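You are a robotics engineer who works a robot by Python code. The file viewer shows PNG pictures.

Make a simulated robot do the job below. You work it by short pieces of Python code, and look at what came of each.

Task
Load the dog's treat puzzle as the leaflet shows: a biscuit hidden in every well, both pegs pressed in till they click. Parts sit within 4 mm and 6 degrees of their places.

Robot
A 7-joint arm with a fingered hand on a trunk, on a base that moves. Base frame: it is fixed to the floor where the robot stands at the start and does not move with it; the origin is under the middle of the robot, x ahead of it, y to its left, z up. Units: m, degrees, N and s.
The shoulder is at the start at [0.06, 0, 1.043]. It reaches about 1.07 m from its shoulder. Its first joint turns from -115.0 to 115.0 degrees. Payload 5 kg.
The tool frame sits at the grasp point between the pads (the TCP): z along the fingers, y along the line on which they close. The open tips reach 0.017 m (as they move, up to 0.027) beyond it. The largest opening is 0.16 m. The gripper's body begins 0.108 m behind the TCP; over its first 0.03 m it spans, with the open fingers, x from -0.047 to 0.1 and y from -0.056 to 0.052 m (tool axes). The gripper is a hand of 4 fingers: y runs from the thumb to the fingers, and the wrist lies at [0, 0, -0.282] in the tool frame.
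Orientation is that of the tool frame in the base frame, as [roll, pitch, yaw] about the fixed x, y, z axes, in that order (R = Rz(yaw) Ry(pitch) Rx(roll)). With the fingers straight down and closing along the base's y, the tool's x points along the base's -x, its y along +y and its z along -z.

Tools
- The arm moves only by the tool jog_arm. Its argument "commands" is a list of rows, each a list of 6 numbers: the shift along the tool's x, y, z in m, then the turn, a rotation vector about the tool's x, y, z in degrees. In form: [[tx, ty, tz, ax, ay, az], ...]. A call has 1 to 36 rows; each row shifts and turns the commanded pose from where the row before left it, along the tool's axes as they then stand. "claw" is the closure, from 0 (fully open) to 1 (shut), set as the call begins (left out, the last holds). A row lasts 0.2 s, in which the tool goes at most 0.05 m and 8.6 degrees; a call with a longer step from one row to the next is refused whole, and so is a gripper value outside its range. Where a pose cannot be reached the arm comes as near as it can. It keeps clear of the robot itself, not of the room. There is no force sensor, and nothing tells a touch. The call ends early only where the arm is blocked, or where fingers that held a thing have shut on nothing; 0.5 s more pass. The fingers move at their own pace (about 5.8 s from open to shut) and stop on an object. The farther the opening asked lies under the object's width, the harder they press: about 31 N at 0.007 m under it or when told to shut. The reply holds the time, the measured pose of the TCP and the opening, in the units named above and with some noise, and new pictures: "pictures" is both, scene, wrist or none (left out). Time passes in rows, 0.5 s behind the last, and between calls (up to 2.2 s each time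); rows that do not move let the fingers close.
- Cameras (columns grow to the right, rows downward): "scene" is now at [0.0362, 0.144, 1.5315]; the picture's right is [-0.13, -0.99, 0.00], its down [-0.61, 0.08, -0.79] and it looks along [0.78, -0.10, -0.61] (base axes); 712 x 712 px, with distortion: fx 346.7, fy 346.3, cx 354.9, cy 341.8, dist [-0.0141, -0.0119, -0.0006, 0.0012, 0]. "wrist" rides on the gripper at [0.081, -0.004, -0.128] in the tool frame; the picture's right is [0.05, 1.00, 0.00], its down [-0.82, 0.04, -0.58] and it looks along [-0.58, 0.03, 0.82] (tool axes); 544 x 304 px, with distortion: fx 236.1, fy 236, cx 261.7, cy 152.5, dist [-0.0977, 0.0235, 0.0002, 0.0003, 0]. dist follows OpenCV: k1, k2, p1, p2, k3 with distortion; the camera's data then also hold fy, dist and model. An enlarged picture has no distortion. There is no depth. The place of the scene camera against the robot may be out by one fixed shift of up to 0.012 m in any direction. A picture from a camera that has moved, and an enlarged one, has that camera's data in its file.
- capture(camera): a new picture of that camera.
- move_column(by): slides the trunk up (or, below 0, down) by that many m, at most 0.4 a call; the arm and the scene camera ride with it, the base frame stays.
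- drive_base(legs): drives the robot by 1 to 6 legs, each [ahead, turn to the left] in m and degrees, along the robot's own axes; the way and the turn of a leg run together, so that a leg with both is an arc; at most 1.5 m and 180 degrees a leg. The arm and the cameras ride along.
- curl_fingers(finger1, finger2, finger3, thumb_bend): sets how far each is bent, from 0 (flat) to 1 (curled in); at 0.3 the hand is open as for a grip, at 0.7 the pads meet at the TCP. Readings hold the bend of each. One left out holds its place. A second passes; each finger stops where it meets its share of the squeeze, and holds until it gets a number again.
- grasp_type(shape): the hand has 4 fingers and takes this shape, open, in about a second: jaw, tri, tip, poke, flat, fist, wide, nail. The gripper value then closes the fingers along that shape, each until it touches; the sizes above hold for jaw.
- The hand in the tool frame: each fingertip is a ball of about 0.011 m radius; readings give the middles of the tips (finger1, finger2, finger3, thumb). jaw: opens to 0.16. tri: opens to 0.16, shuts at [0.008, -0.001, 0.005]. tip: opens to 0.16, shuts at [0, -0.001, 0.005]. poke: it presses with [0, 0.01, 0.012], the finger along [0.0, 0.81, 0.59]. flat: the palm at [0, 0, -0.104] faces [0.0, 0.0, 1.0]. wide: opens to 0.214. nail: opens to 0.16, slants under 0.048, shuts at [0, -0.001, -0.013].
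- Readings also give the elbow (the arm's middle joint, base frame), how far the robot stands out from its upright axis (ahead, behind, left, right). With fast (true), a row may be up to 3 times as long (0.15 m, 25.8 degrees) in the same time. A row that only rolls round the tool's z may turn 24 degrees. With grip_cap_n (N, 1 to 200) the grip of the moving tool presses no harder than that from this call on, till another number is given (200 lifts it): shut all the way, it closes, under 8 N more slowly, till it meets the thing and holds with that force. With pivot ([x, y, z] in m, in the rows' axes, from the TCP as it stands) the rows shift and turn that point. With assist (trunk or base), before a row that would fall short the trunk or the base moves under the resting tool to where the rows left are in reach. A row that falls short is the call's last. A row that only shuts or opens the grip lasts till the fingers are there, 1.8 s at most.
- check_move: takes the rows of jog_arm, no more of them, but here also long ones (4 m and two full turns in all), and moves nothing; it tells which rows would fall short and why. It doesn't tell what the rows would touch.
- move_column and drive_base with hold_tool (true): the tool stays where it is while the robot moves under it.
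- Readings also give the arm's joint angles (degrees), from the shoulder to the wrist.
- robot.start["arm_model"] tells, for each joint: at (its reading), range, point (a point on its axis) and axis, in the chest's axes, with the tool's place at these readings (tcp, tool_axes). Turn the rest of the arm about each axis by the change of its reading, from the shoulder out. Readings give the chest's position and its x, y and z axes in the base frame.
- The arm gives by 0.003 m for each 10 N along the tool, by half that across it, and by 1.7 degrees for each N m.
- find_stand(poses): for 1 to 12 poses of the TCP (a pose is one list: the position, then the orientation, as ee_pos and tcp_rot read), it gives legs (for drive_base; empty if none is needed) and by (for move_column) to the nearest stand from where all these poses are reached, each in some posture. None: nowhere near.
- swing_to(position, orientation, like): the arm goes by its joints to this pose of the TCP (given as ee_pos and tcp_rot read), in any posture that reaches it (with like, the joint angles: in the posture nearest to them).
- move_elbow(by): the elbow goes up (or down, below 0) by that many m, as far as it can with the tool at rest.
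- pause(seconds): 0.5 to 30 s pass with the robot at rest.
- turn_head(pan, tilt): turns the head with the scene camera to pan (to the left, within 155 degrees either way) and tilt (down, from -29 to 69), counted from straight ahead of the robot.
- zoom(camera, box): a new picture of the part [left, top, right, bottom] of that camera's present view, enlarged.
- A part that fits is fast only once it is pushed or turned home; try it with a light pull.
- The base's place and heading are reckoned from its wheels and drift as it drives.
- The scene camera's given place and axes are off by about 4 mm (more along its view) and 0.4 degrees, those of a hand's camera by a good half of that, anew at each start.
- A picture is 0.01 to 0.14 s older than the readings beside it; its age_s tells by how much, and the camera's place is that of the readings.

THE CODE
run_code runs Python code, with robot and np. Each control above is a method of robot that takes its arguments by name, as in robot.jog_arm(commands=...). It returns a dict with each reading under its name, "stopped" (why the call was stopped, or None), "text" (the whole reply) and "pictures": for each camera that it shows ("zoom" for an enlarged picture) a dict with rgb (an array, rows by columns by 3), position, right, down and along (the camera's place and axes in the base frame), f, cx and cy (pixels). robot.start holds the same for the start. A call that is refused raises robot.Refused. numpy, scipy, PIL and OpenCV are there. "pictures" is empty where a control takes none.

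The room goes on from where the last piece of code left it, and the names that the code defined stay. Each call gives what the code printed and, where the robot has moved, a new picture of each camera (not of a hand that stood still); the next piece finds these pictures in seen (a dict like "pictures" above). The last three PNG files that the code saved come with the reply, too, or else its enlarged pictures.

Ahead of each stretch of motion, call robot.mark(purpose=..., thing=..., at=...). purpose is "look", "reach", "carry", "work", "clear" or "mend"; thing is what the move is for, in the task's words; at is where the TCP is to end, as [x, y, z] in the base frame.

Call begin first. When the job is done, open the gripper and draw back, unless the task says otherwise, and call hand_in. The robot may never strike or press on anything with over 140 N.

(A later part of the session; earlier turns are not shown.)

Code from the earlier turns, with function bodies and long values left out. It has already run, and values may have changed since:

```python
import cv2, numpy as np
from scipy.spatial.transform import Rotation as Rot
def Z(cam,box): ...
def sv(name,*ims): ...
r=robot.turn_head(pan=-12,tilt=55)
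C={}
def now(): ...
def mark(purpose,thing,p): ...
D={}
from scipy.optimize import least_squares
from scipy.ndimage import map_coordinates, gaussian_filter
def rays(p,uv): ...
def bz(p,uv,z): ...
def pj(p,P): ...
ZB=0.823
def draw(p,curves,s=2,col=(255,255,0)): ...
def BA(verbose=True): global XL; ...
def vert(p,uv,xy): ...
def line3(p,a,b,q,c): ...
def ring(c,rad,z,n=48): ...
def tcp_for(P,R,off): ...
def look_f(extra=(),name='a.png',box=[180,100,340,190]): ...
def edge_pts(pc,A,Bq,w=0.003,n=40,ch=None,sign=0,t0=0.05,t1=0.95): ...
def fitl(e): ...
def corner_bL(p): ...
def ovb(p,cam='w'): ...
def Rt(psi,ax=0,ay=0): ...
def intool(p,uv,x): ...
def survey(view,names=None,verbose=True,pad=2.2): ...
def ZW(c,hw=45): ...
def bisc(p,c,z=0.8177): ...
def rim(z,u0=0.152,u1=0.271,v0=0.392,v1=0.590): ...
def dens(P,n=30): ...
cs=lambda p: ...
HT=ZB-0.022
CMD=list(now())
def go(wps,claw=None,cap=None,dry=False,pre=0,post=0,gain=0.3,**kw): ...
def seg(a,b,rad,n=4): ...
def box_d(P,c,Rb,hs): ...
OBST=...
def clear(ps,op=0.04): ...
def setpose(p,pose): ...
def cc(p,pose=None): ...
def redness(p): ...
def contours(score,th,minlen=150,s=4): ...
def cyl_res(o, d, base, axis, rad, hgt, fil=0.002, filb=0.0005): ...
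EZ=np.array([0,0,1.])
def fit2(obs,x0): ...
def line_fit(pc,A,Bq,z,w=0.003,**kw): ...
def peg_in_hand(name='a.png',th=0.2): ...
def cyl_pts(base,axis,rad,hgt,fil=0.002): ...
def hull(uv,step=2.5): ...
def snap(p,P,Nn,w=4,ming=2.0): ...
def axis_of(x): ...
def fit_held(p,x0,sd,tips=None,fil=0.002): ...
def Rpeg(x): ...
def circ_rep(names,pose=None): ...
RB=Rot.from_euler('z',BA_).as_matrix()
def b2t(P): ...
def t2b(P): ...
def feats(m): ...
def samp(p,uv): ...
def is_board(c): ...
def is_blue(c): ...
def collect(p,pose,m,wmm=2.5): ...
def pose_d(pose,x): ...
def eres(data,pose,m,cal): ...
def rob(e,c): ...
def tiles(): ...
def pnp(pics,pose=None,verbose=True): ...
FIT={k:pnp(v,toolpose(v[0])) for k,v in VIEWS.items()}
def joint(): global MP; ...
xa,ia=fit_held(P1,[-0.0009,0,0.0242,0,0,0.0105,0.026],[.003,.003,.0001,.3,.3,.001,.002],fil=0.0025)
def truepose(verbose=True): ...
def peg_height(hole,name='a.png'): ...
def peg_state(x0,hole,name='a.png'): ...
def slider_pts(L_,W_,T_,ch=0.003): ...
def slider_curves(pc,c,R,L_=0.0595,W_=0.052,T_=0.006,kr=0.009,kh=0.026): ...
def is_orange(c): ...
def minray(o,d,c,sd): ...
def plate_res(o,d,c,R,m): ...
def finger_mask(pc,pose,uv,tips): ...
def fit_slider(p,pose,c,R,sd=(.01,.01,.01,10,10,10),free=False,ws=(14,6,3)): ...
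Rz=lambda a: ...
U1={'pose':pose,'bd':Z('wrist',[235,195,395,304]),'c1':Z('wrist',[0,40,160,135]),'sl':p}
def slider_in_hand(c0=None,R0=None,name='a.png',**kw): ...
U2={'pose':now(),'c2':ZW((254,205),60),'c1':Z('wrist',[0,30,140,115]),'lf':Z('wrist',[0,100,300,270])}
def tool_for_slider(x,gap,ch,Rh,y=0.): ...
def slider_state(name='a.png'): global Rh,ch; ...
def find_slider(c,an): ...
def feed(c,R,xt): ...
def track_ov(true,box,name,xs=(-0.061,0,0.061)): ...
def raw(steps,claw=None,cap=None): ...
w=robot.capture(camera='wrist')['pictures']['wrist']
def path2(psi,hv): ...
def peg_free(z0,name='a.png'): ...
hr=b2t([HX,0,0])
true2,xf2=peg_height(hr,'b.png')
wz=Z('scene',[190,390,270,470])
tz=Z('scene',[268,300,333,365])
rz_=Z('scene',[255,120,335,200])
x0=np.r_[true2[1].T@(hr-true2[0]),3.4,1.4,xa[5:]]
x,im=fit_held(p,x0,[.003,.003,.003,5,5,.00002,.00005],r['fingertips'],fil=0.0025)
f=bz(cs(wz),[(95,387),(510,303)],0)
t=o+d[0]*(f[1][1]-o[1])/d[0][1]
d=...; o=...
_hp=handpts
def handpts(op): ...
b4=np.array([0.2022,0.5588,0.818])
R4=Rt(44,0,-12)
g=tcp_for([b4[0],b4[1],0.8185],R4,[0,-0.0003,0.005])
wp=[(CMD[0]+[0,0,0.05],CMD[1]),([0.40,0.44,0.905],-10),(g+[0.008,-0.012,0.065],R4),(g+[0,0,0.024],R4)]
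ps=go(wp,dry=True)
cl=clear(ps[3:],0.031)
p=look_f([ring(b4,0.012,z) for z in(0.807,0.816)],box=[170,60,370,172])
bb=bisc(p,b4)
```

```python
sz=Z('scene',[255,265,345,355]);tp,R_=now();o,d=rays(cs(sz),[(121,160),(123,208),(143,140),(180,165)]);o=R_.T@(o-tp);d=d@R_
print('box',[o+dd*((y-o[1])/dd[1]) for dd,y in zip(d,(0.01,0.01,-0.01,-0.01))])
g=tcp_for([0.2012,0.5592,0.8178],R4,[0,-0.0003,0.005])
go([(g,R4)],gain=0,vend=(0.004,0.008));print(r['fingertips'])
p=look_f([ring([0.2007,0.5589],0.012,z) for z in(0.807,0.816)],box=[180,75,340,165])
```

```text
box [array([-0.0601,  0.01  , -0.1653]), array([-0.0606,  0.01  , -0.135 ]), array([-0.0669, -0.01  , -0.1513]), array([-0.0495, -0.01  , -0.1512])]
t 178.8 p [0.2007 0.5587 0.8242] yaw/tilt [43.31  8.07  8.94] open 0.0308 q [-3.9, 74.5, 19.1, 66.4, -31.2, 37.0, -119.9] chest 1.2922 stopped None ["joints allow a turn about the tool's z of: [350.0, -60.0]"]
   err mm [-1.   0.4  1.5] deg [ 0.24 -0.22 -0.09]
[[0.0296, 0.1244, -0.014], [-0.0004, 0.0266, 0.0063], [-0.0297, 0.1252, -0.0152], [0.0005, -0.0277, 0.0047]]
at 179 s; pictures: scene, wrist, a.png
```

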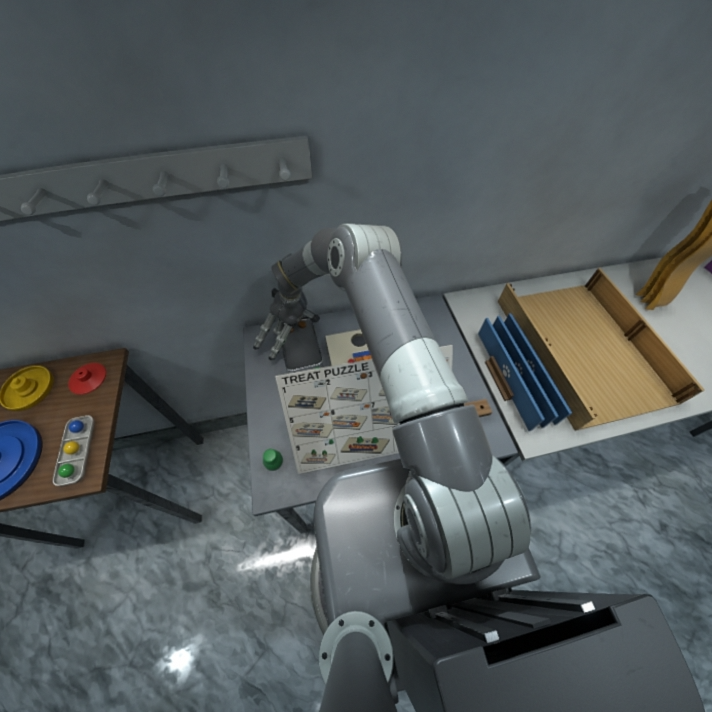

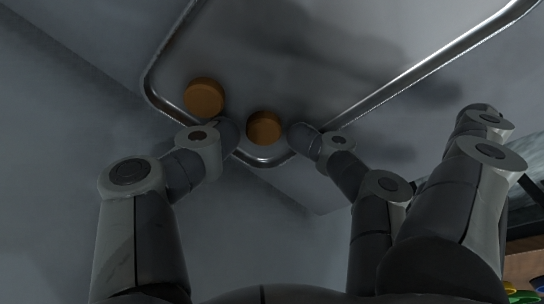

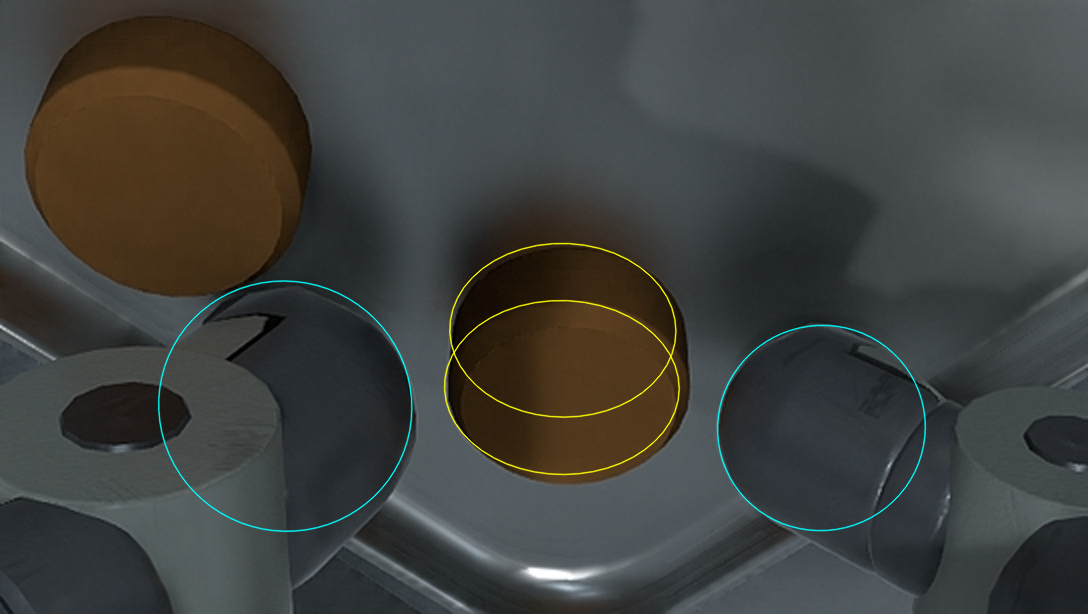

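```python
raw([-0.0007*EZ]+[np.zeros(3)]*3,claw=1,cap=6);print(r['fingertips'])
p1=look_f(box=[180,75,340,165])
W1=b2t([-0.061,0.09,0]);W2=b2t([0.061,0.09,0]);mark('carry','biscuit',W2+[0,0,0.015])
go([(CMD[0]+[0,0,0.012],CMD[1])],vmax=0.006,gain=0);print(r['fingertips'])
p2=look_f(name='b.png',box=[180,75,340,165])
```

```text
t 180.7 p [0.2028 0.5584 0.8244] yaw/tilt [43.31  7.92  9.08] open 0.0177 q [-4.0, 74.5, 19.0, 66.3, -31.3, 36.9, -119.7] chest 1.2921 stopped None ["joints allow a turn about the tool's z of: [350.0, -60.0]"]
   err mm [1.  0.1 2.4]
[[0.0298, 0.1018, 0.0022], [-0.0003, 0.0182, 0.0053], [-0.0299, 0.1011, 0.0017], [0.0001, -0.0222, 0.0039]]
t 181.8 p [0.2013 0.5581 0.8338] yaw/tilt [43.15  8.03  8.91] open 0.0165 q [-3.7, 73.3, 19.3, 67.2, -31.2, 37.6, -119.9] chest 1.2921 stopped None ["joints allow a turn about the tool's z of: [350.0, -60.0]"]
   err mm [-0.5 -0.2 -0.1] deg [ 0.19 -0.23 -0.25]
[[0.0299, 0.1066, -0.0006], [0.0, 0.0175, 0.0065], [-0.0308, 0.1048, -0.0006], [0.0001, -0.0222, 0.0039]]
at 182 s; pictures: scene, wrist, a.png, b.png
```

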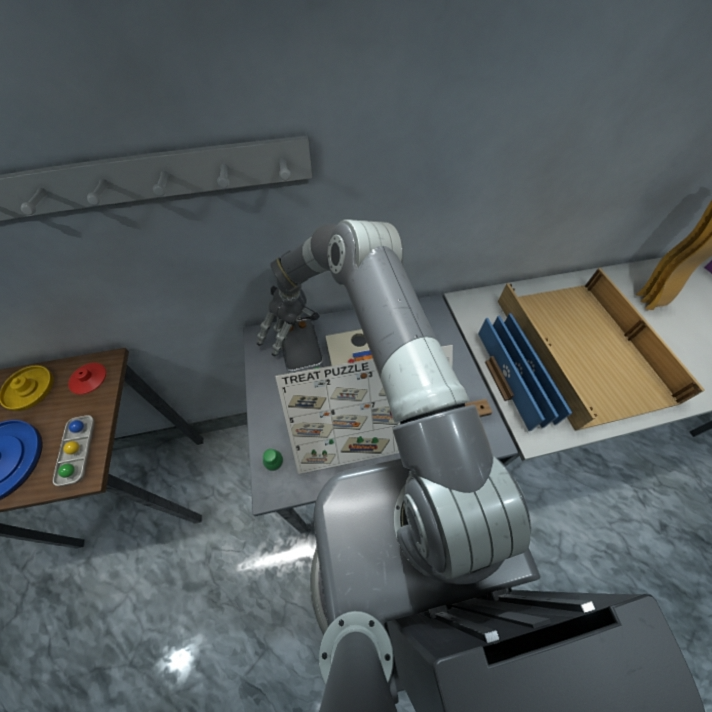

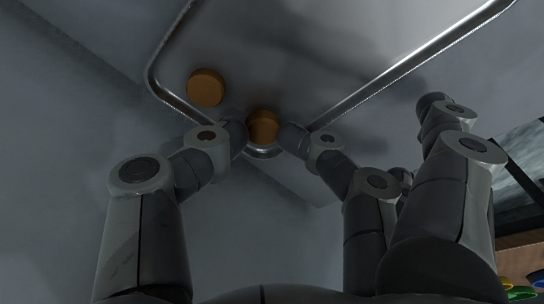

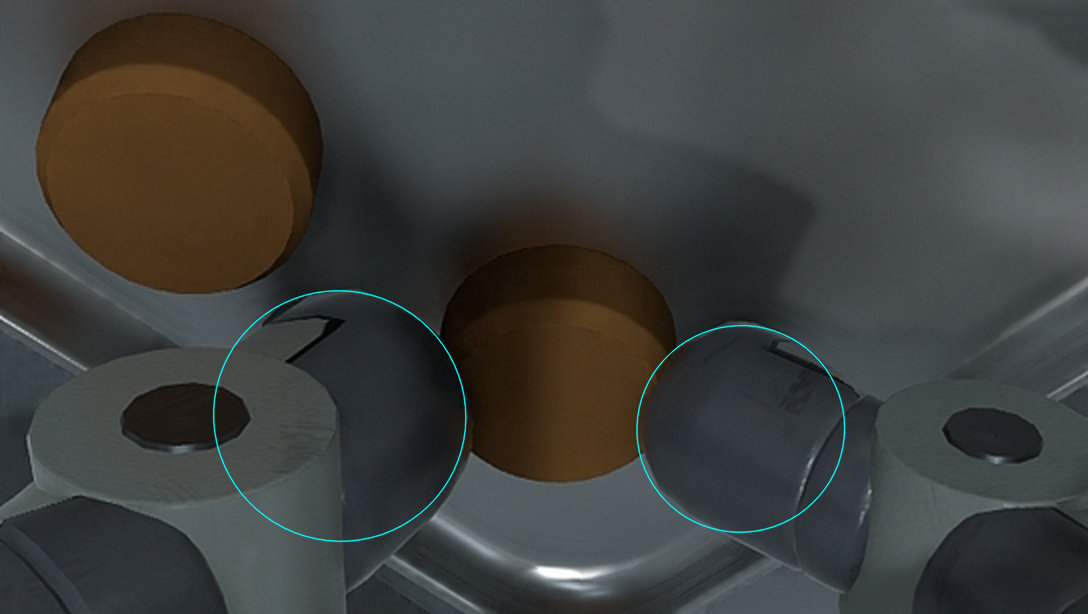

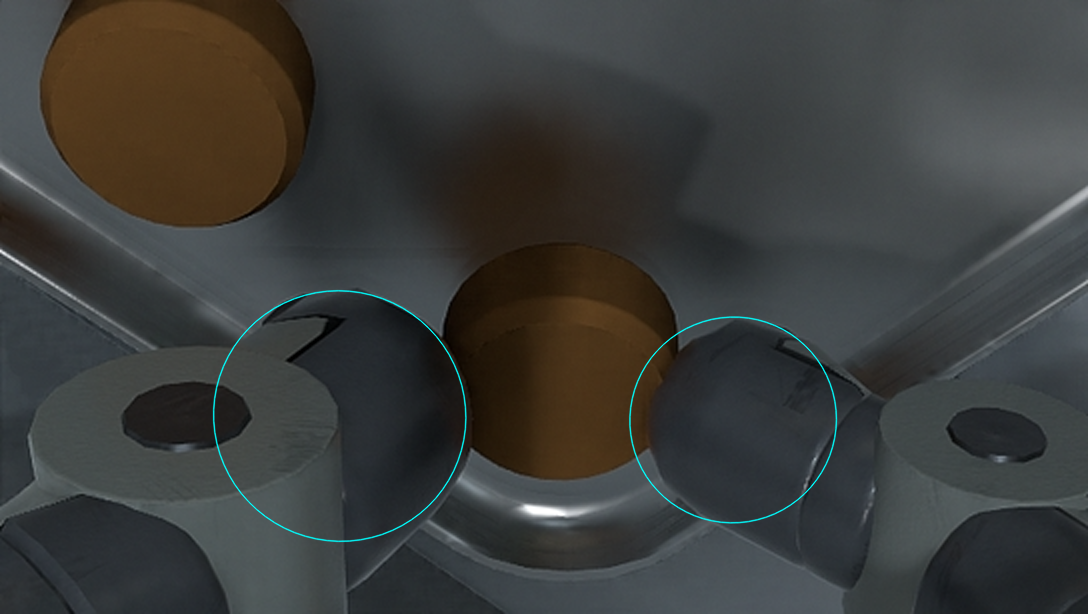

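```python
bh=R4.T@(np.array([0.2022,0.5593,0.8112])-np.array([0.2028,0.5584,0.8244]));bh[1]=0;print(bh)
Rw=Rt(0,-4,-12);g=tcp_for(W2+[0,0,0.0067+0.0035],Rw,bh)
wp=[(CMD[0]+[0.005,-0.008,0.03],CMD[1]),([0.40,0.485,0.865],Rw),(g+[0,0,0.018],Rw),(g,Rw)]
ps=go(wp,dry=True,vmax=0.032);cl=clear(ps+[ps[-1]],0.02);print(cl)
assert min(v[0] for v in cl.values())>0.006
mark('carry','biscuit',g)
go(wp,gain=0.2,vmax=0.032,vend=(0.006,0.006))
true=truepose()
p=look_f([ring(W2,0.0268,ZB)],box=[160,65,370,183]);print(t2b(true[0]+true[1]@bh)*1e3)
```

```text
[0.0017 0.     0.0131]
15 every row is in reach

{'leaflet': (0.12, 13), 'blue': (0.199, 14), 'wall': (0.013, 0), 'rack': (0.082, 3), 'cone2': (0.062, 7), 'pegL': (0.044, 15), 'pegR': (0.062, 15), 'knobs': (0.032, 15)}
t 185.5 p [0.5395 0.4509 0.8471] yaw/tilt [ 0.27  4.11 11.89] open 0.0172 q [27.3, 60.0, 14.7, 95.9, -20.1, 18.6, -103.5] chest 1.2935 stopped None ["joints allow a turn about the tool's z of: [350.0, -100.0]"]
   err mm [ 0.3  0.5 -0.9] deg [-0.09  0.05  0.28]
pnp - given: mm [1.05 0.57 0.41] deg [-0.1   0.08  0.06] n 185 med 0.04
true [0.5406 0.4515 0.8476] true-cmd mm [ 1.29  0.96 -0.28] deg [-0.18  0.13  0.29]
[62.3005 91.03    9.7463]
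at 185 s; pictures: scene, wrist, a.png
```

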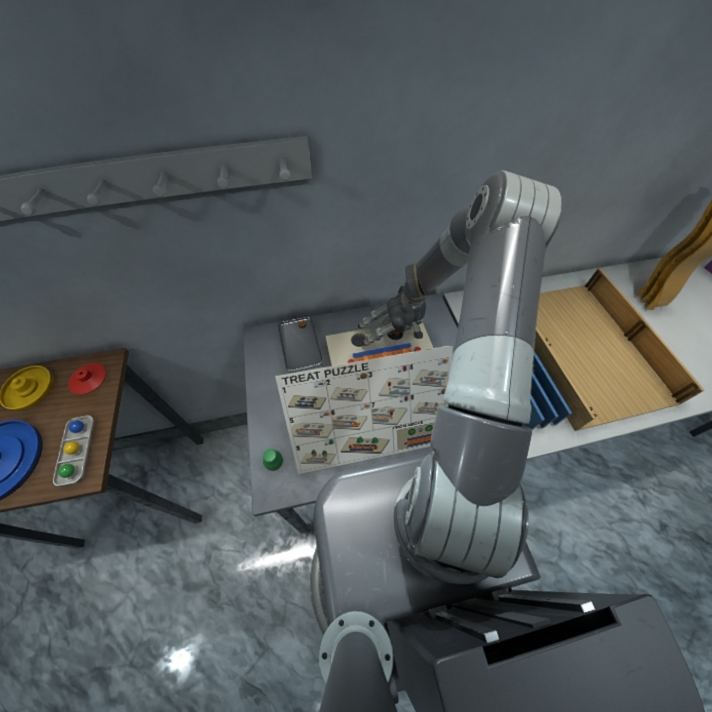

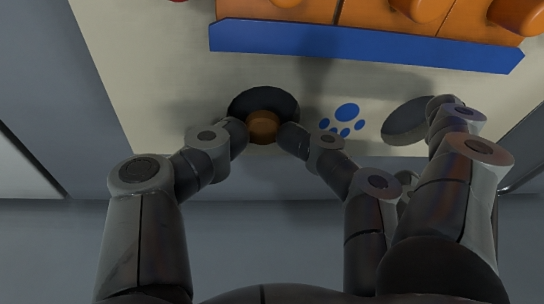

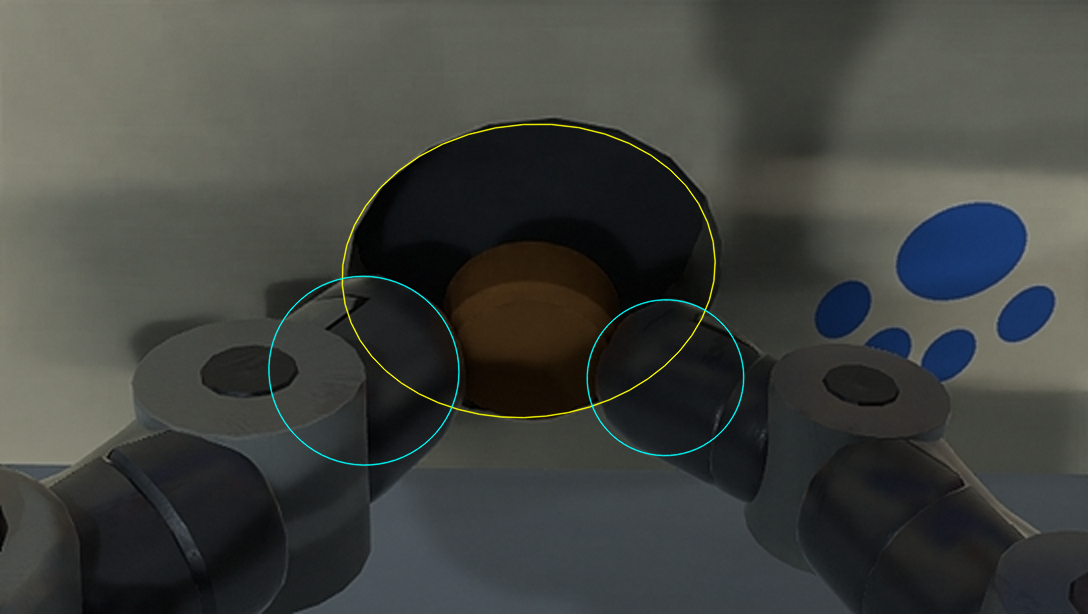

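```python
mark('clear','biscuit',CMD[0]+[0,0,0.03])
raw([np.array([-0.0012,-0.001,-0.0005]),np.zeros(3),np.zeros(3)],claw=0.815,cap=200)
p=look_f([ring(W2,0.0268,ZB)],box=[160,65,370,183],name='b.png')
def handpts(op): return np.vstack([_hp(op),[-0.053,0,-0.14,0.017],[-0.053,0,-0.16,0.017]])
b5=np.array([0.2455,0.5690,0.818]);R5=Rt(25,0,-12)
g=tcp_for([b5[0],b5[1],0.818],R5,[0,-0.0015,0.005])
wp=[(CMD[0]+[0,0,0.03],CMD[1]),([0.38,0.50,0.88],Rt(10,0,-12)),(g+[0.008,-0.006,0.05],R5),(g+[0,0,0.022],R5)]
ps=go(wp,dry=True);cl=clear(ps[1:],0.031);print(cl,clear([(g,R5)],0.031)['wall'])
assert min(v[0] for v in cl.values())>0.006
mark('reach','biscuit',g)
go(wp,gain=0.3,vend=(0.012,0.01))
p=look_f([ring(b5,0.012,z) for z in(0.807,0.816)],box=[170,60,370,172]);bb=bisc(p,b5);print(bb,r['fingertips'])
```

```text
t 186.6 p [0.5392 0.4497 0.8492] yaw/tilt [ 0.23  4.07 11.91] open 0.0276 q [27.3, 59.9, 14.6, 96.2, -20.1, 18.3, -103.3] chest 1.2935 stopped None ["joints allow a turn about the tool's z of: [350.0, -100.0]"]
   err mm [1.1 0.1 1.8]
13 every row is in reach

{'leaflet': (0.116, 1), 'blue': (0.197, 0), 'wall': (0.015, 12), 'rack': (0.073, 9), 'cone2': (0.061, 5), 'pegL': (0.044, 0), 'pegR': (0.062, 0), 'knobs': (0.033, 0)} (0.015, 0)
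t 189.6 p [0.2464 0.5653 0.8438] yaw/tilt [24.27  4.99 10.63] open 0.0278 q [-4.6, 70.3, 13.1, 69.9, -25.9, 35.0, -103.7] chest 1.293 stopped None ["joints allow a turn about the tool's z of: [330.0, -80.0]"]
   err mm [ 1.8 -2.1 -1.1] deg [-0.3  -0.   -0.25]
[array([0.2462, 0.5659, 0.8117])] [[0.031, 0.1236, -0.015], [0.0003, 0.0253, 0.0075], [-0.0303, 0.122, -0.0125], [0.0001, -0.0267, 0.0046]]
at 190 s; pictures: scene, wrist, b.png, a.png
```

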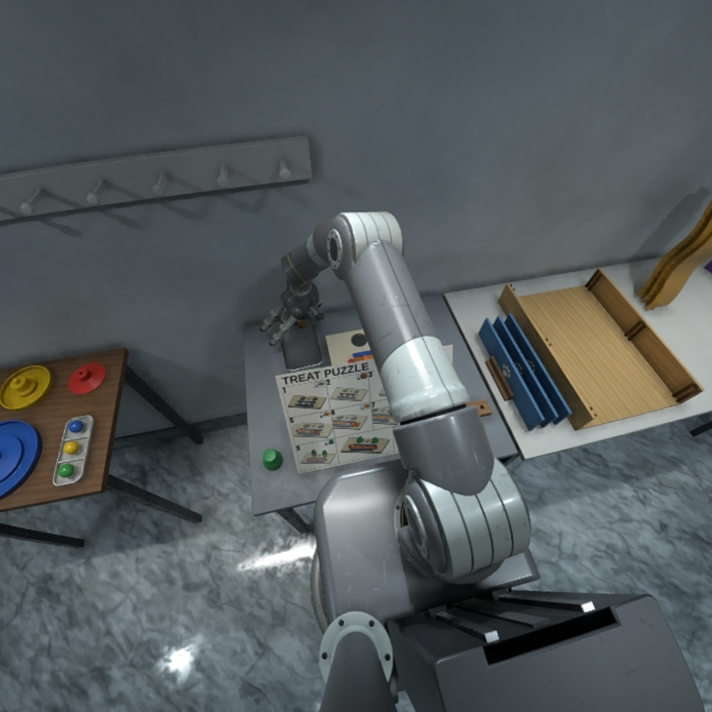

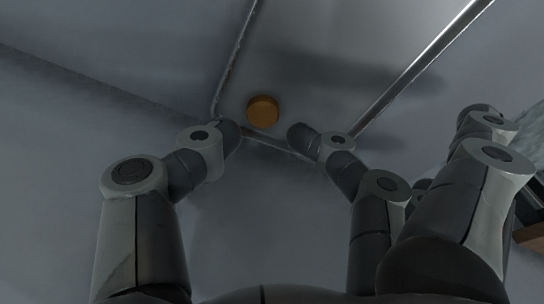

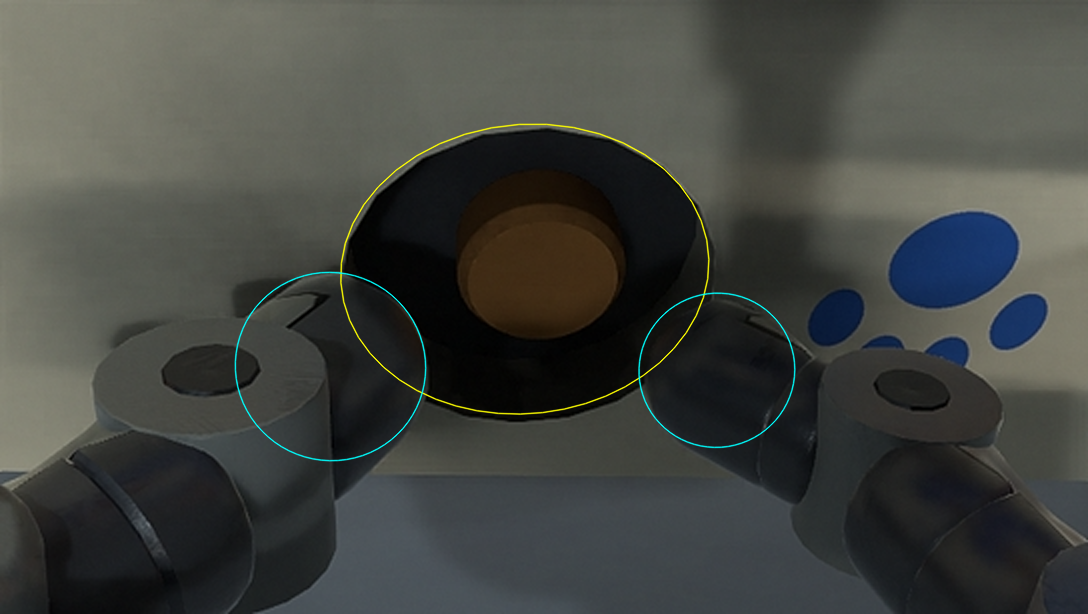

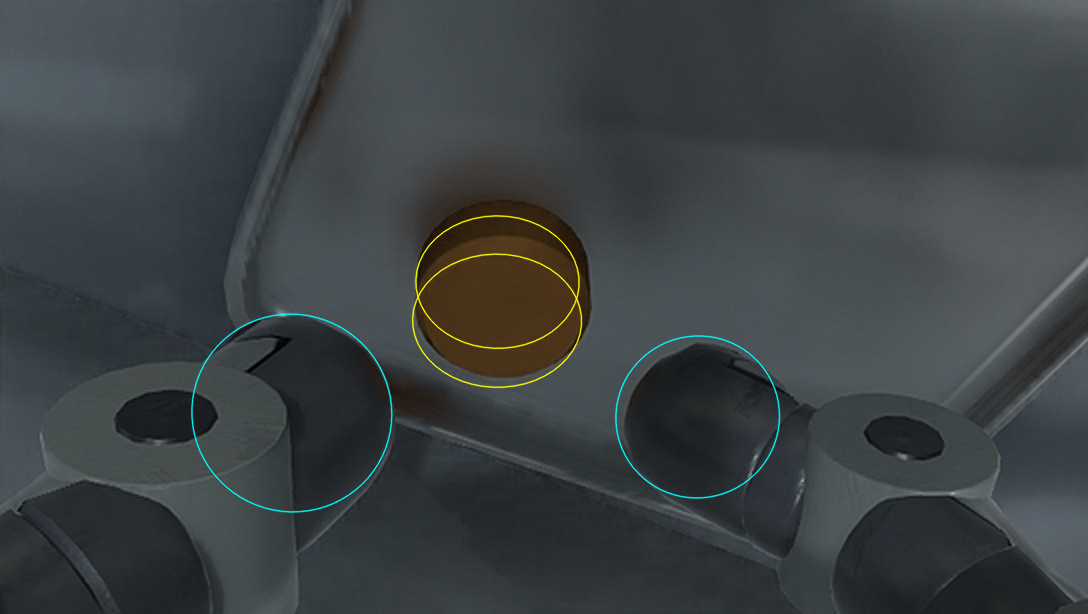

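```python
pose=(CMD[0].copy(),now()[1]);bb=bisc(setpose(p,pose),b5)[0];print(bb)
g=tcp_for([bb[0],bb[1],0.8178],R5,[0,-0.0008,0.005])
go([(g,R5)],gain=0,claw=0.795,vend=(0.004,0.008));print(r['fingertips'])
p=look_f(box=[180,75,340,165])
```

```text
[0.2447 0.5679 0.8117]
t 191.0 p [0.2434 0.5669 0.8239] yaw/tilt [24.87  5.09 10.76] open 0.0312 q [-4.9, 72.8, 13.0, 68.0, -26.2, 34.0, -103.6] chest 1.2931 stopped None ["joints allow a turn about the tool's z of: [330.0, -80.0]"]
   err mm [-1.   0.3  1.2] deg [-0.11 -0.02  0.35]
[[0.031, 0.1236, -0.015], [0.0007, 0.0268, 0.0069], [-0.0303, 0.122, -0.0125], [-0.0002, -0.0273, 0.0045]]
at 191 s; pictures: scene, wrist, a.png
```

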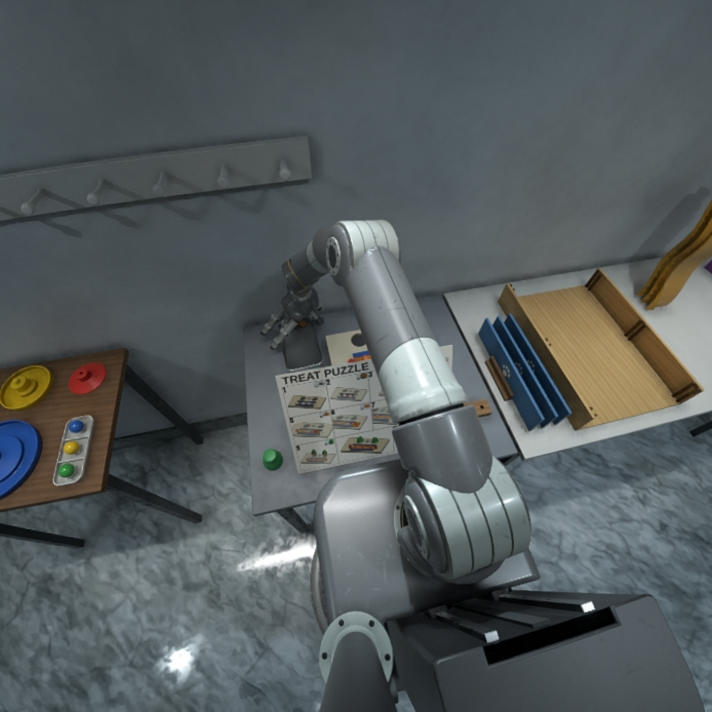

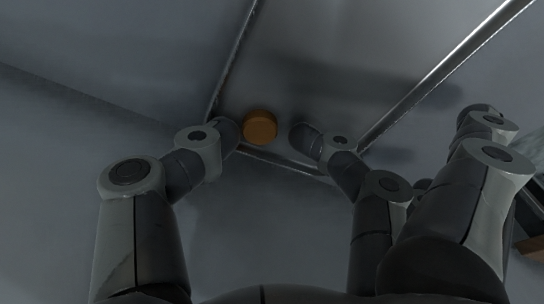

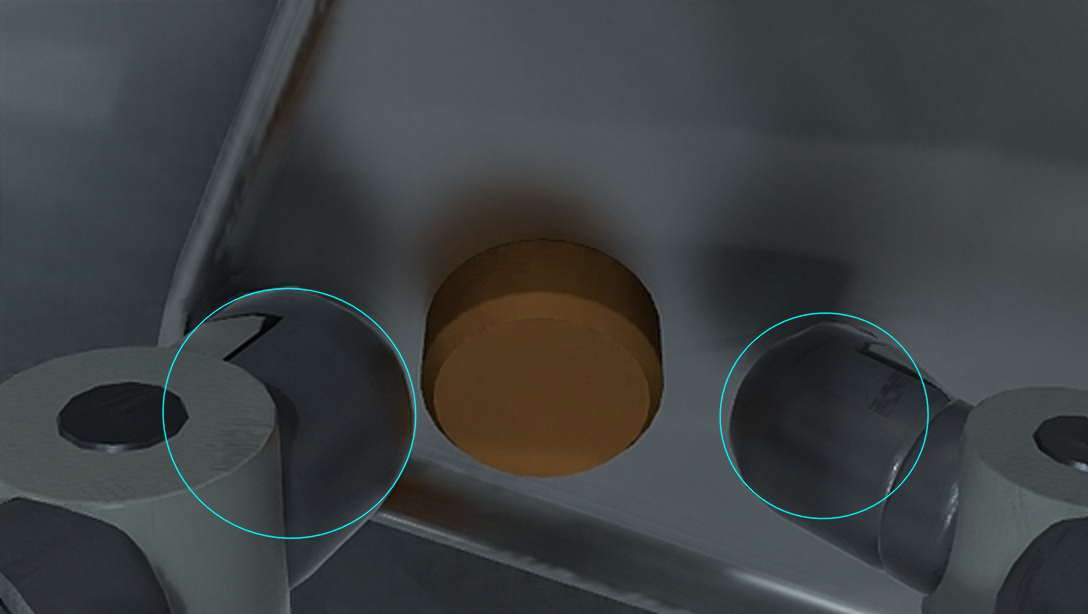

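```python
mark('carry','biscuit',W1+[0,0,0.023])
go([(CMD[0]+[0,0,0.016],CMD[1])],vmax=0.007,gain=0,claw=1,cap=6,pre=2);print(r['fingertips'])
p2=look_f(name='b.png',box=[180,75,340,165])
```

```text
t 193.3 p [0.2436 0.5656 0.8394] yaw/tilt [24.74  5.05 10.77] open 0.0172 q [-4.6, 70.8, 13.3, 69.6, -26.2, 34.5, -103.7] chest 1.293 stopped None ["joints allow a turn about the tool's z of: [330.0, -80.0]"]
   err mm [-0.8 -1.   0.7] deg [-0.11 -0.04  0.22]
[[0.0304, 0.1071, -0.0022], [-0.0002, 0.0182, 0.0074], [-0.0298, 0.1086, -0.0023], [-0.0008, -0.0235, 0.0047]]
at 193 s; pictures: scene, wrist, b.png
```

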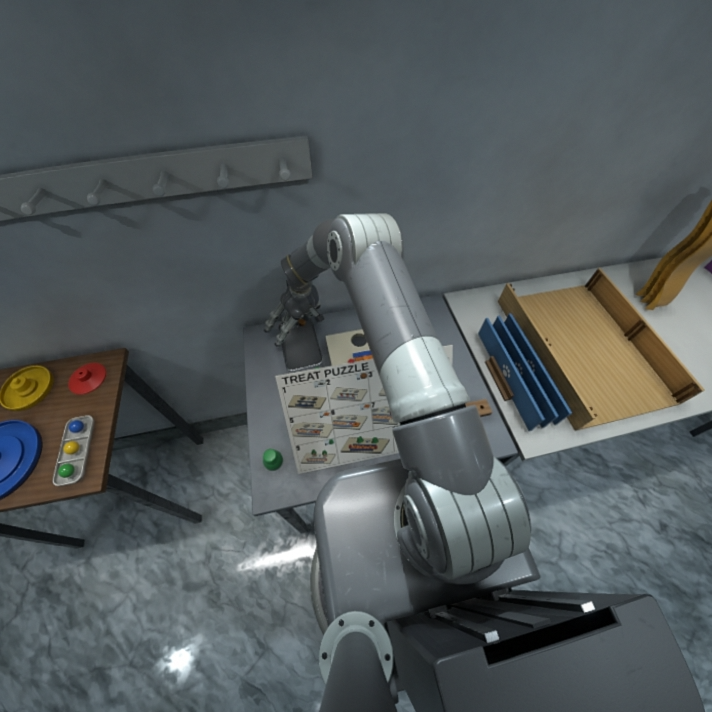

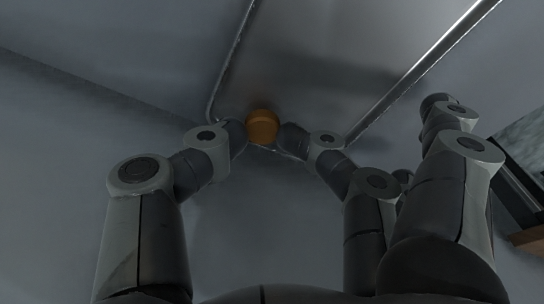

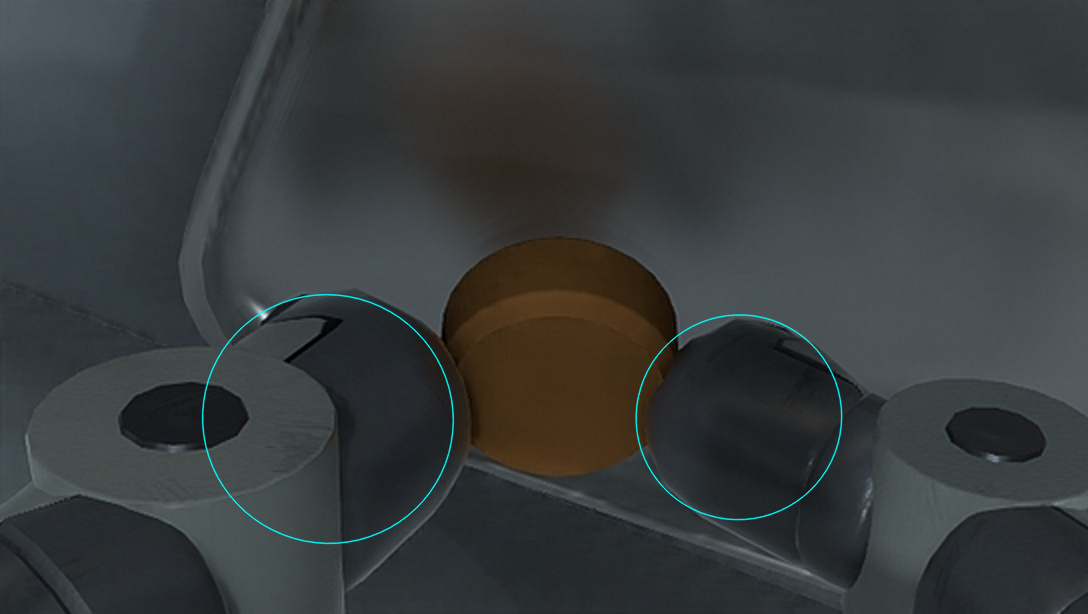

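```python
bh=np.array([0.0022,0,0.0133]);g=tcp_for(W1+[0,0,0.0067+0.0035],Rw,bh)
wp=[(CMD[0]+[0.005,-0.008,0.026],CMD[1]),(g+[-0.003,0.002,0.02],Rw),(g,Rw)]
ps=go(wp,dry=True,vmax=0.032);cl=clear(ps,0.02);print(cl)
assert min(v[0] for v in cl.values())>0.006
mark('carry','biscuit',g)
go(wp,gain=0.0,vmax=0.032,vend=(0.006,0.006))
true=truepose();e=true[0]+true[1]@bh-W1;print(e*1e3)
V1={'pose':true,'c2':Z('wrist',[424,0,544,68])}
assert r['opening']>0.014 and np.hypot(*e[:2])<0.004
if np.hypot(*e[:2])>0.0015: raw([np.r_[-e[:2]*0.9,0]]);e[:2]=0
mark('clear','biscuit',CMD[0]+[0,0,0.03])
raw([np.r_[-e[:2],0],np.zeros(3),np.zeros(3)],claw=0.815,cap=200)
true=truepose();p=Z('wrist',[160,65,370,183]);sv('a.png',draw(p,[pj(cc(p,true),ring(W1,rr_,z)) for rr_,z in((0.0268,ZB),(0.0102,ZB-0.003))]))
```

```text
11 every row is in reach

{'leaflet': (0.12, 9), 'blue': (0.32, 11), 'wall': (0.016, 0), 'rack': (0.083, 3), 'cone2': (0.037, 11), 'pegL': (0.043, 11), 'pegR': (0.108, 11), 'knobs': (0.063, 11)}
t 196.0 p [0.4179 0.4541 0.8483] yaw/tilt [ 0.14  4.25 11.91] open 0.0172 q [11.2, 57.6, 9.8, 100.4, -14.9, 13.2, -91.1] chest 1.2933 stopped None ["joints allow a turn about the tool's z of: [340.0, -120.0]"]
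   err mm [0.7 1.5 0. ] deg [-0.08  0.22  0.19]
pnp - given: mm [ 0.1  -0.38 -0.72] deg [-0.    0.05  0.07] n 195 med 0.037
true [0.418  0.4538 0.8476] true-cmd mm [ 0.76  1.13 -0.69] deg [-0.09  0.26  0.25]
[0.6959 1.1014 9.5105]
t 197.1 p [0.4165 0.4512 0.847 ] yaw/tilt [ 0.16  4.16 11.96] open 0.0283 q [11.0, 57.5, 9.8, 100.6, -14.9, 13.0, -91.0] chest 1.2933 stopped None ["joints allow a turn about the tool's z of: [340.0, -120.0]"]
   err mm [-0.1 -0.3 -1.3]
pnp - given: mm [0.23 1.9  0.74] deg [-0.04  0.12  0.1 ] n 198 med 0.037
true [0.4167 0.4531 0.8477] true-cmd mm [ 0.13  1.61 -0.55] deg [-0.07  0.24  0.28]
at 197 s; pictures: scene, wrist, a.png
```

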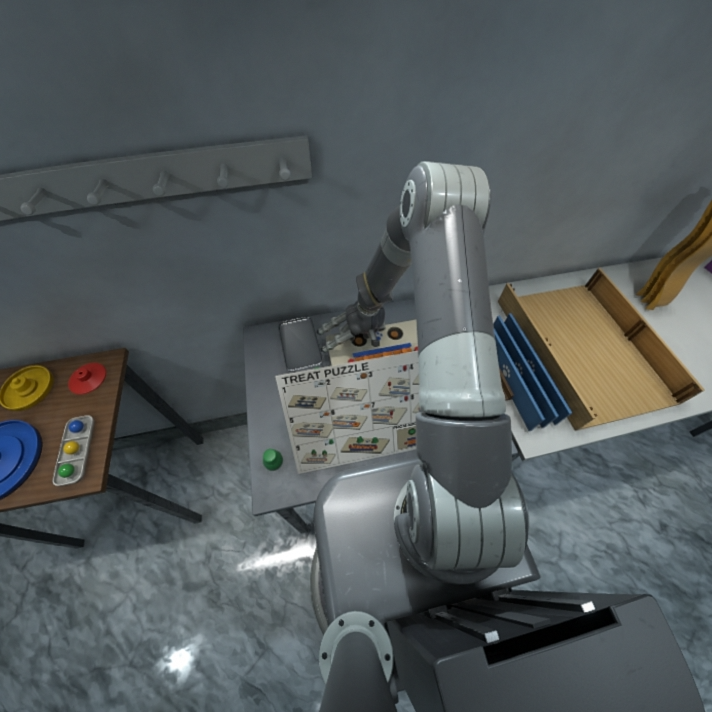

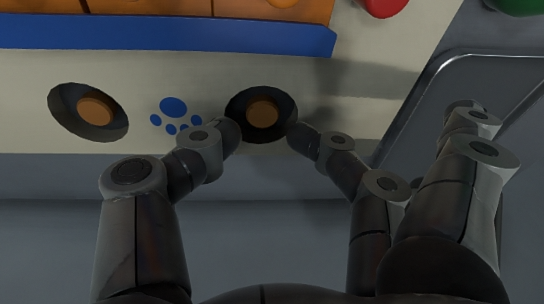

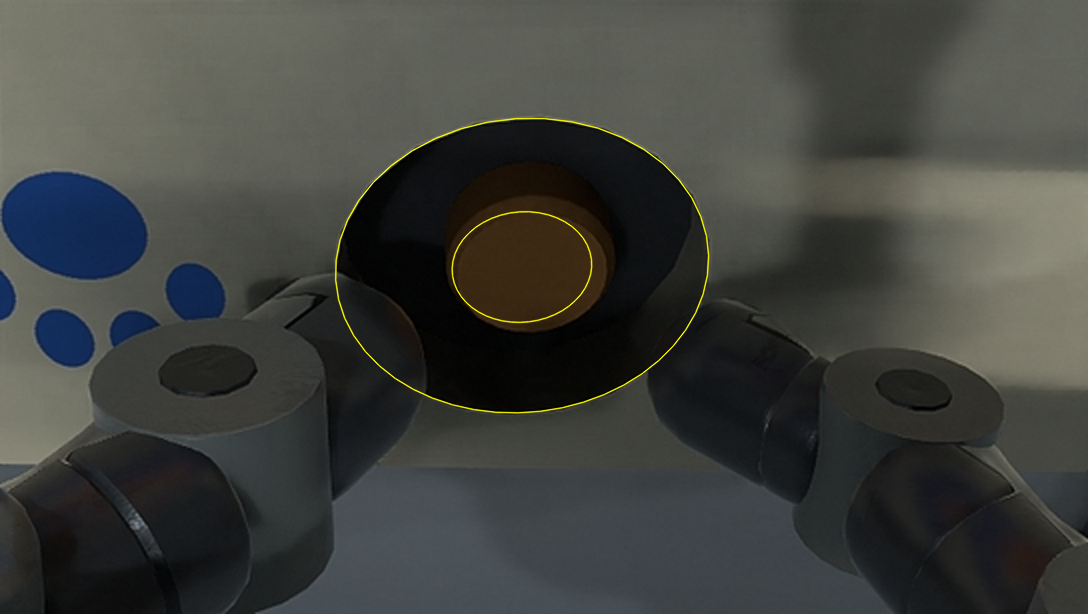

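```python
def greenness(p):
    im=gaussian_filter(p['rgb'].astype(float),(0.7,0.7,0));return (im[...,1]-im[...,0])/(im[...,0]+im[...,1]+8)+0.5*(im[...,1]-im[...,2])/(im[...,2]+im[...,1]+8)
def gcont(p,th=0.17):
    c=max(contours(greenness(p),th),key=len)[::2];hh,ww=p['rgb'].shape[:2];return c[(c.min(1)>2)&(c[:,0]<ww-2)&(c[:,1]<hh-2)]
def cone_prof(m):
    r0,r1,h1,r2,h2,h3=m;f=0.0035;q=np.linspace(0,np.pi/2,5)
    return np.array([[r0,0],[r1,h1],[r2,h2]]+[[r2-f+f*np.cos(a),h3-f+f*np.sin(a)] for a in q])
def cone_res(o,d,base,axis,m):
    pr=cone_prof(m);d=d/np.linalg.norm(d,axis=1)[:,None];z=np.unique(np.r_[pr[:,1],np.linspace(0,pr[-1,1],60)]);rad=np.interp(z,pr[:,1],pr[:,0])
    t=((base-o)@axis+z[None])/(d@axis)[:,None];P=o+d[:,None]*t[...,None]-base-axis*z[None,:,None];return (np.linalg.norm(P,axis=2)-rad).min(1)
def cone_curves(pc,base,axis,m):
    a=np.cross(axis,[1,0,0]);a/=np.linalg.norm(a);b=np.cross(axis,a);t=np.linspace(0,2*np.pi,60);c=np.outer(np.cos(t),a)+np.outer(np.sin(t),b)
    return [(pj(pc,base+c*r_+axis*z),(0,255,255)) for r_,z in cone_prof(m)[[0,1,2,3,7]]]
sc1=Z('scene',[252,440,292,480])
ob=[(1,cc(U1['bd'],U1['pose'])),(1,cc(U2['c2'],U2['pose'])),(1,cc(D['c'],FIT['D'][0])),(0,cc(U1['c1'],U1['pose'])),(0,cc(U2['c1'],U2['pose'])),(0,cs(sc1))]
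ob=[(k,pc,gcont(pc)) for k,pc in ob];ry=[rays(pc,c) for k,pc,c in ob]
def f(x): return np.r_[np.concatenate([1e3*cone_res(o+x[10+3*i:13+3*i],d,np.r_[x[2*k:2*k+2],HT],EZ,x[4:10]) for i,((k,pc,c),(o,d)) in enumerate(zip(ob,ry))]),x[10:]*300]
s=least_squares(f,np.r_[0.10,0.135,0.262,0.348,0.025,0.026,0.014,0.0165,0.04,0.065,np.zeros(18)],loss='soft_l1',f_scale=0.2,x_scale=1e-3);print(s.x,np.median(abs(s.fun)))
CM=s.x[4:10];CN=[np.r_[s.x[0:2],HT],np.r_[s.x[2:4],HT]]
ims=[draw(pc,[c]+cone_curves(pc,CN[k]-s.x[10+3*i:13+3*i],EZ,CM)) for i,(k,pc,c) in enumerate(ob)]
sv('a.png',np.vstack([ims[1],ims[3]]));sv('b.png',cv2.resize(ims[5],None,fx=.5,fy=.5),Z('scene',[300,440,336,476]))
```

```text
[ 0.0995  0.1374  0.2612  0.3476  0.0236  0.026   0.0164  0.0174  0.0389  0.0558  0.0005 -0.0006  0.0008  0.0002  0.0004  0.0001 -0.0013  0.0001  0.0023
  0.0009 -0.0009  0.0001  0.     -0.0001 -0.0004 -0.001   0.0039 -0.0002] 0.1281582006134388
at 197 s; pictures: a.png, b.png
```

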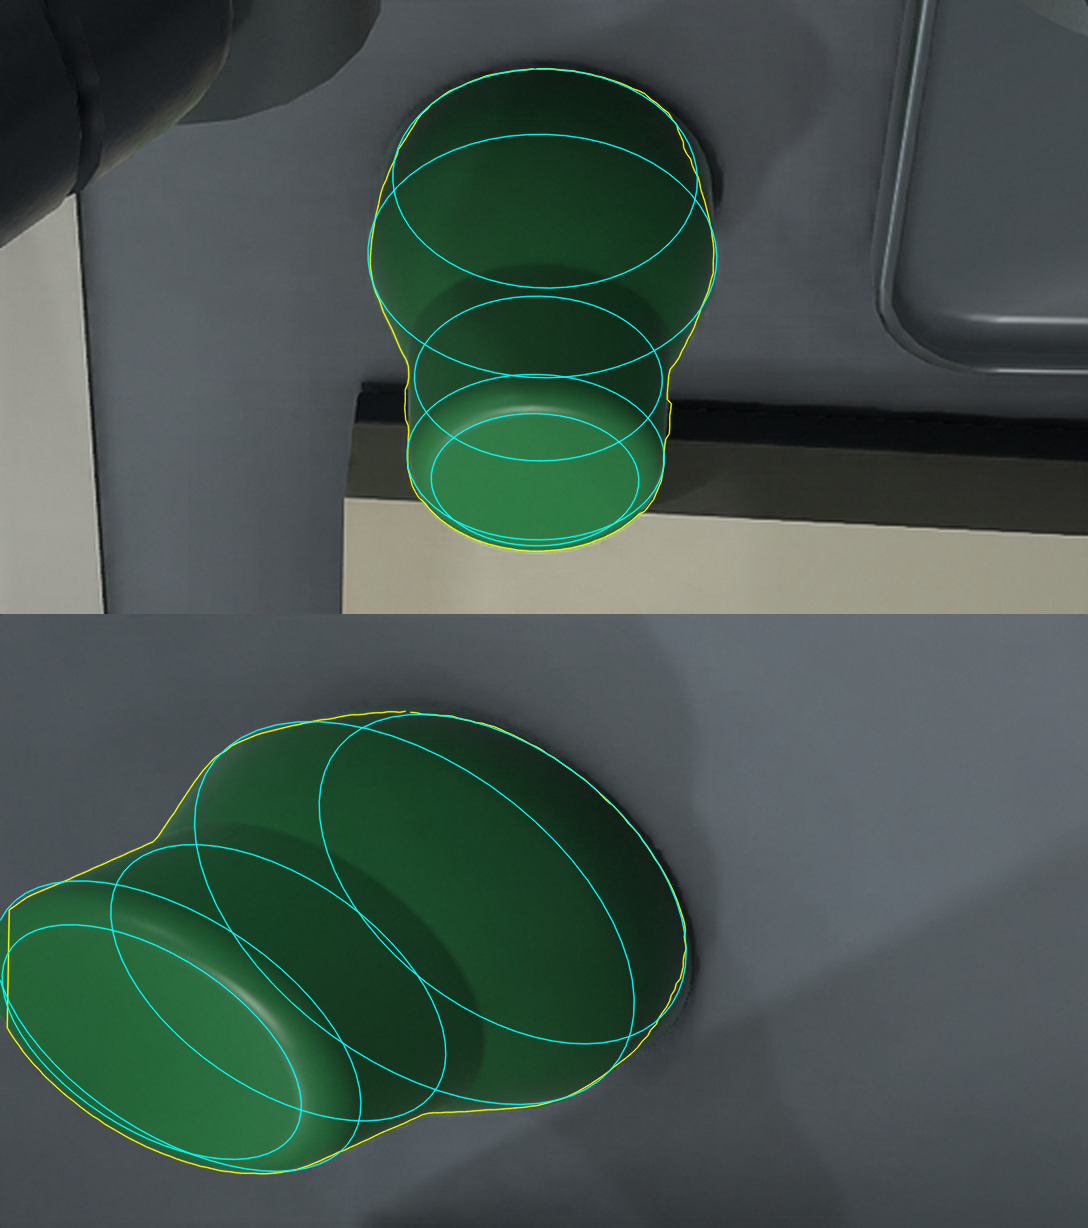

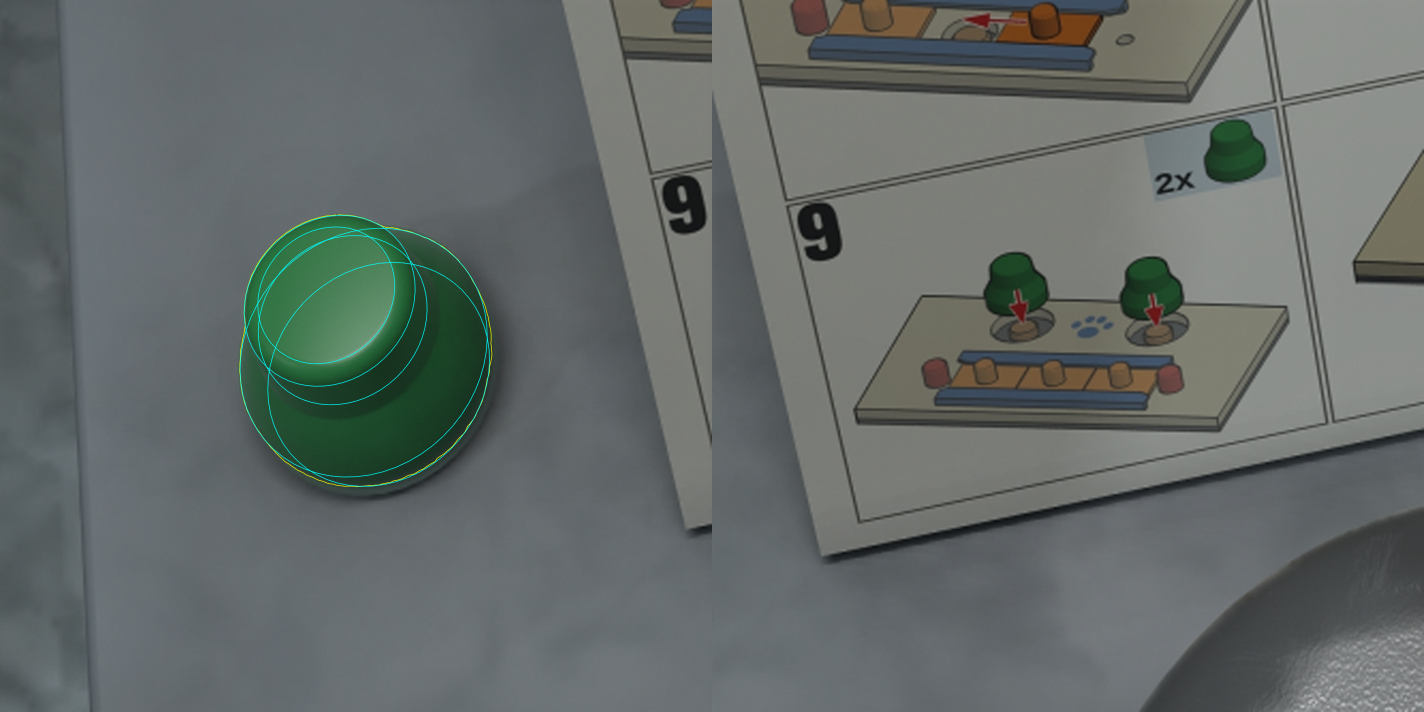

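```python
cone2=OBST.pop('cone2')
CMD[0]=CMD[0]+[0.0002,0.0006,-0.0003]
g=tcp_for(CN[1]+[0,0,0.046],-90.8,[0,0,0.005])
wp=[(CMD[0]+[0,0,0.04],CMD[1]),(g+[0.01,0.01,0.055],-85),(g+[0,0,0.036],-90.8)]
ps=go(wp,dry=True);cl=clear(ps[1:],0.05);print(cl)
assert min(v[0] for v in cl.values())>0.012
mark('reach','cone',g)
go(wp,gain=0,claw=0.69)
true=truepose()
def cone_prof(m):
    r1,h1,r2,h2,r3,h3=m;f=0.0035;q=np.linspace(0,np.pi/2,5)
    return np.array([[r1,0],[r1,h1],[r2,h2]]+[[r3-f+f*np.cos(a),h3-f+f*np.sin(a)] for a in q])
def cone_sil(pc,base,axis,m):
    rs=[c[0] for c in cone_curves(pc,base,axis,m)];a=np.cross(axis,[1,0,0]);a/=np.linalg.norm(a);b=np.cross(axis,a);t=np.linspace(0,2*np.pi,120);c=np.outer(np.cos(t),a)+np.outer(np.sin(t),b);pr=cone_prof(m)
    out=[];
    for part in(pr[:3],pr[2:]):
        P,Nn=hull(pj(pc,np.vstack([base+c*r_+axis*z for r_,z in part])),3);k=cone_res(*rays(pc,P),base,axis,m)>-0.00015;out.append((P[k],Nn[k]))
    return np.vstack([o[0] for o in out]),np.vstack([o[1] for o in out])
def fit_cone(p,pose,x0,sd,up_=-1.,ws=(12,6,3),name='a.png'):
    pc=cc(p,pose);x=np.array(x0,float);x0=x.copy();ax=lambda x:Rot.from_euler('xy',x[3:5],degrees=True).apply([0,0,up_])
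    for w in ws:
        P,Nn=cone_sil(pc,x[:3],ax(x),x[5:]);e,ok=snap(p,P,Nn,w,1.5);ok&=finger_mask(pc,pose,e,r['fingertips']);o,d=rays(pc,e[ok])
        # the crease where the neck begins, on the camera's side
        A=ax(x);toc=o-x[:3];toc-=A*(toc@A);toc/=np.linalg.norm(toc);t=np.radians(np.linspace(-65,65,40));dirs=np.outer(np.cos(t),toc)+np.outer(np.sin(t),np.cross(A,toc))
        P2_=pj(pc,x[:3]+A*x[8]+dirs*x[7]);N2=pj(pc,x[:3]+A*x[8]+dirs*(x[7]+1e-4))-P2_;N2/=np.linalg.norm(N2,axis=1)[:,None];e2,ok2=snap(p,P2_,N2,w,0.6);ok2&=finger_mask(pc,pose,e2,r['fingertips']);ok2[20]=True;_,d2=rays(pc,e2[ok2])
        def rs(y):
            A=ax(y);c=y[:3]+A*y[8];Q=o+d2*(((c-o)@A)/(d2@A))[:,None];return 1e3*np.r_[cone_res(o,d,y[:3],A,y[5:]),np.linalg.norm(Q-c,axis=1)-y[7]]
        x=least_squares(lambda y:np.r_[rob(rs(y),0.05*w)*0.5,(y-x0)/sd],x,x_scale=[1e-3]*3+[2,2]+[1e-3]*6,max_nfev=50).x
    print('cone',x,'res',np.median(abs(rs(x))).round(3),ok.sum(),ok2.sum())
    sv(name,draw(p,cone_curves(pc,x[:3],ax(x),x[5:])+[[q] for q in np.vstack([e[ok],e2[ok2]])[::2]]));return x
K0=Z('wrist',[175,50,355,151]);K0pose=true
xk=fit_cone(K0,true,np.r_[CN[1],0,0,0.0255,0.0165,0.0185,0.035,0.0168,0.057],[.004,.004,.00005,.02,.02,.001,.0007,.001,.001,.001,.001],1.)
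```

```text
16 every row is in reach

{'leaflet': (0.039, 15), 'blue': (0.313, 0), 'wall': (0.098, 8), 'rack': (0.136, 7), 'pegL': (0.026, 7), 'pegR': (0.106, 0), 'knobs': (0.029, 6)}
t 200.6 p [0.2613 0.3462 0.8896] yaw/tilt [-90.49  -0.04  -0.13] open 0.0479 q [-30.9, 49.9, -16.6, 109.5, 23.8, 28.9, -17.3] chest 1.2934 stopped None ["joints allow a turn about the tool's z of: [230.0, -220.0]"]
   err mm [ 0.2 -1.4 -0.1] deg [-0.13 -0.04  0.31]
pnp - given: mm [-0.41  0.22  0.23] deg [ 0.17 -0.02  0.12] n 401 med 0.027
true [0.2609 0.3464 0.8898] true-cmd mm [-0.22 -1.18  0.15] deg [ 0.04 -0.07  0.43]
cone [ 0.2627  0.3478  0.8026 -0.0007 -0.0019  0.0258  0.0172  0.0191  0.0335  0.0168  0.0554] res 0.06 182 40
at 201 s; pictures: scene, wrist, a.png
```

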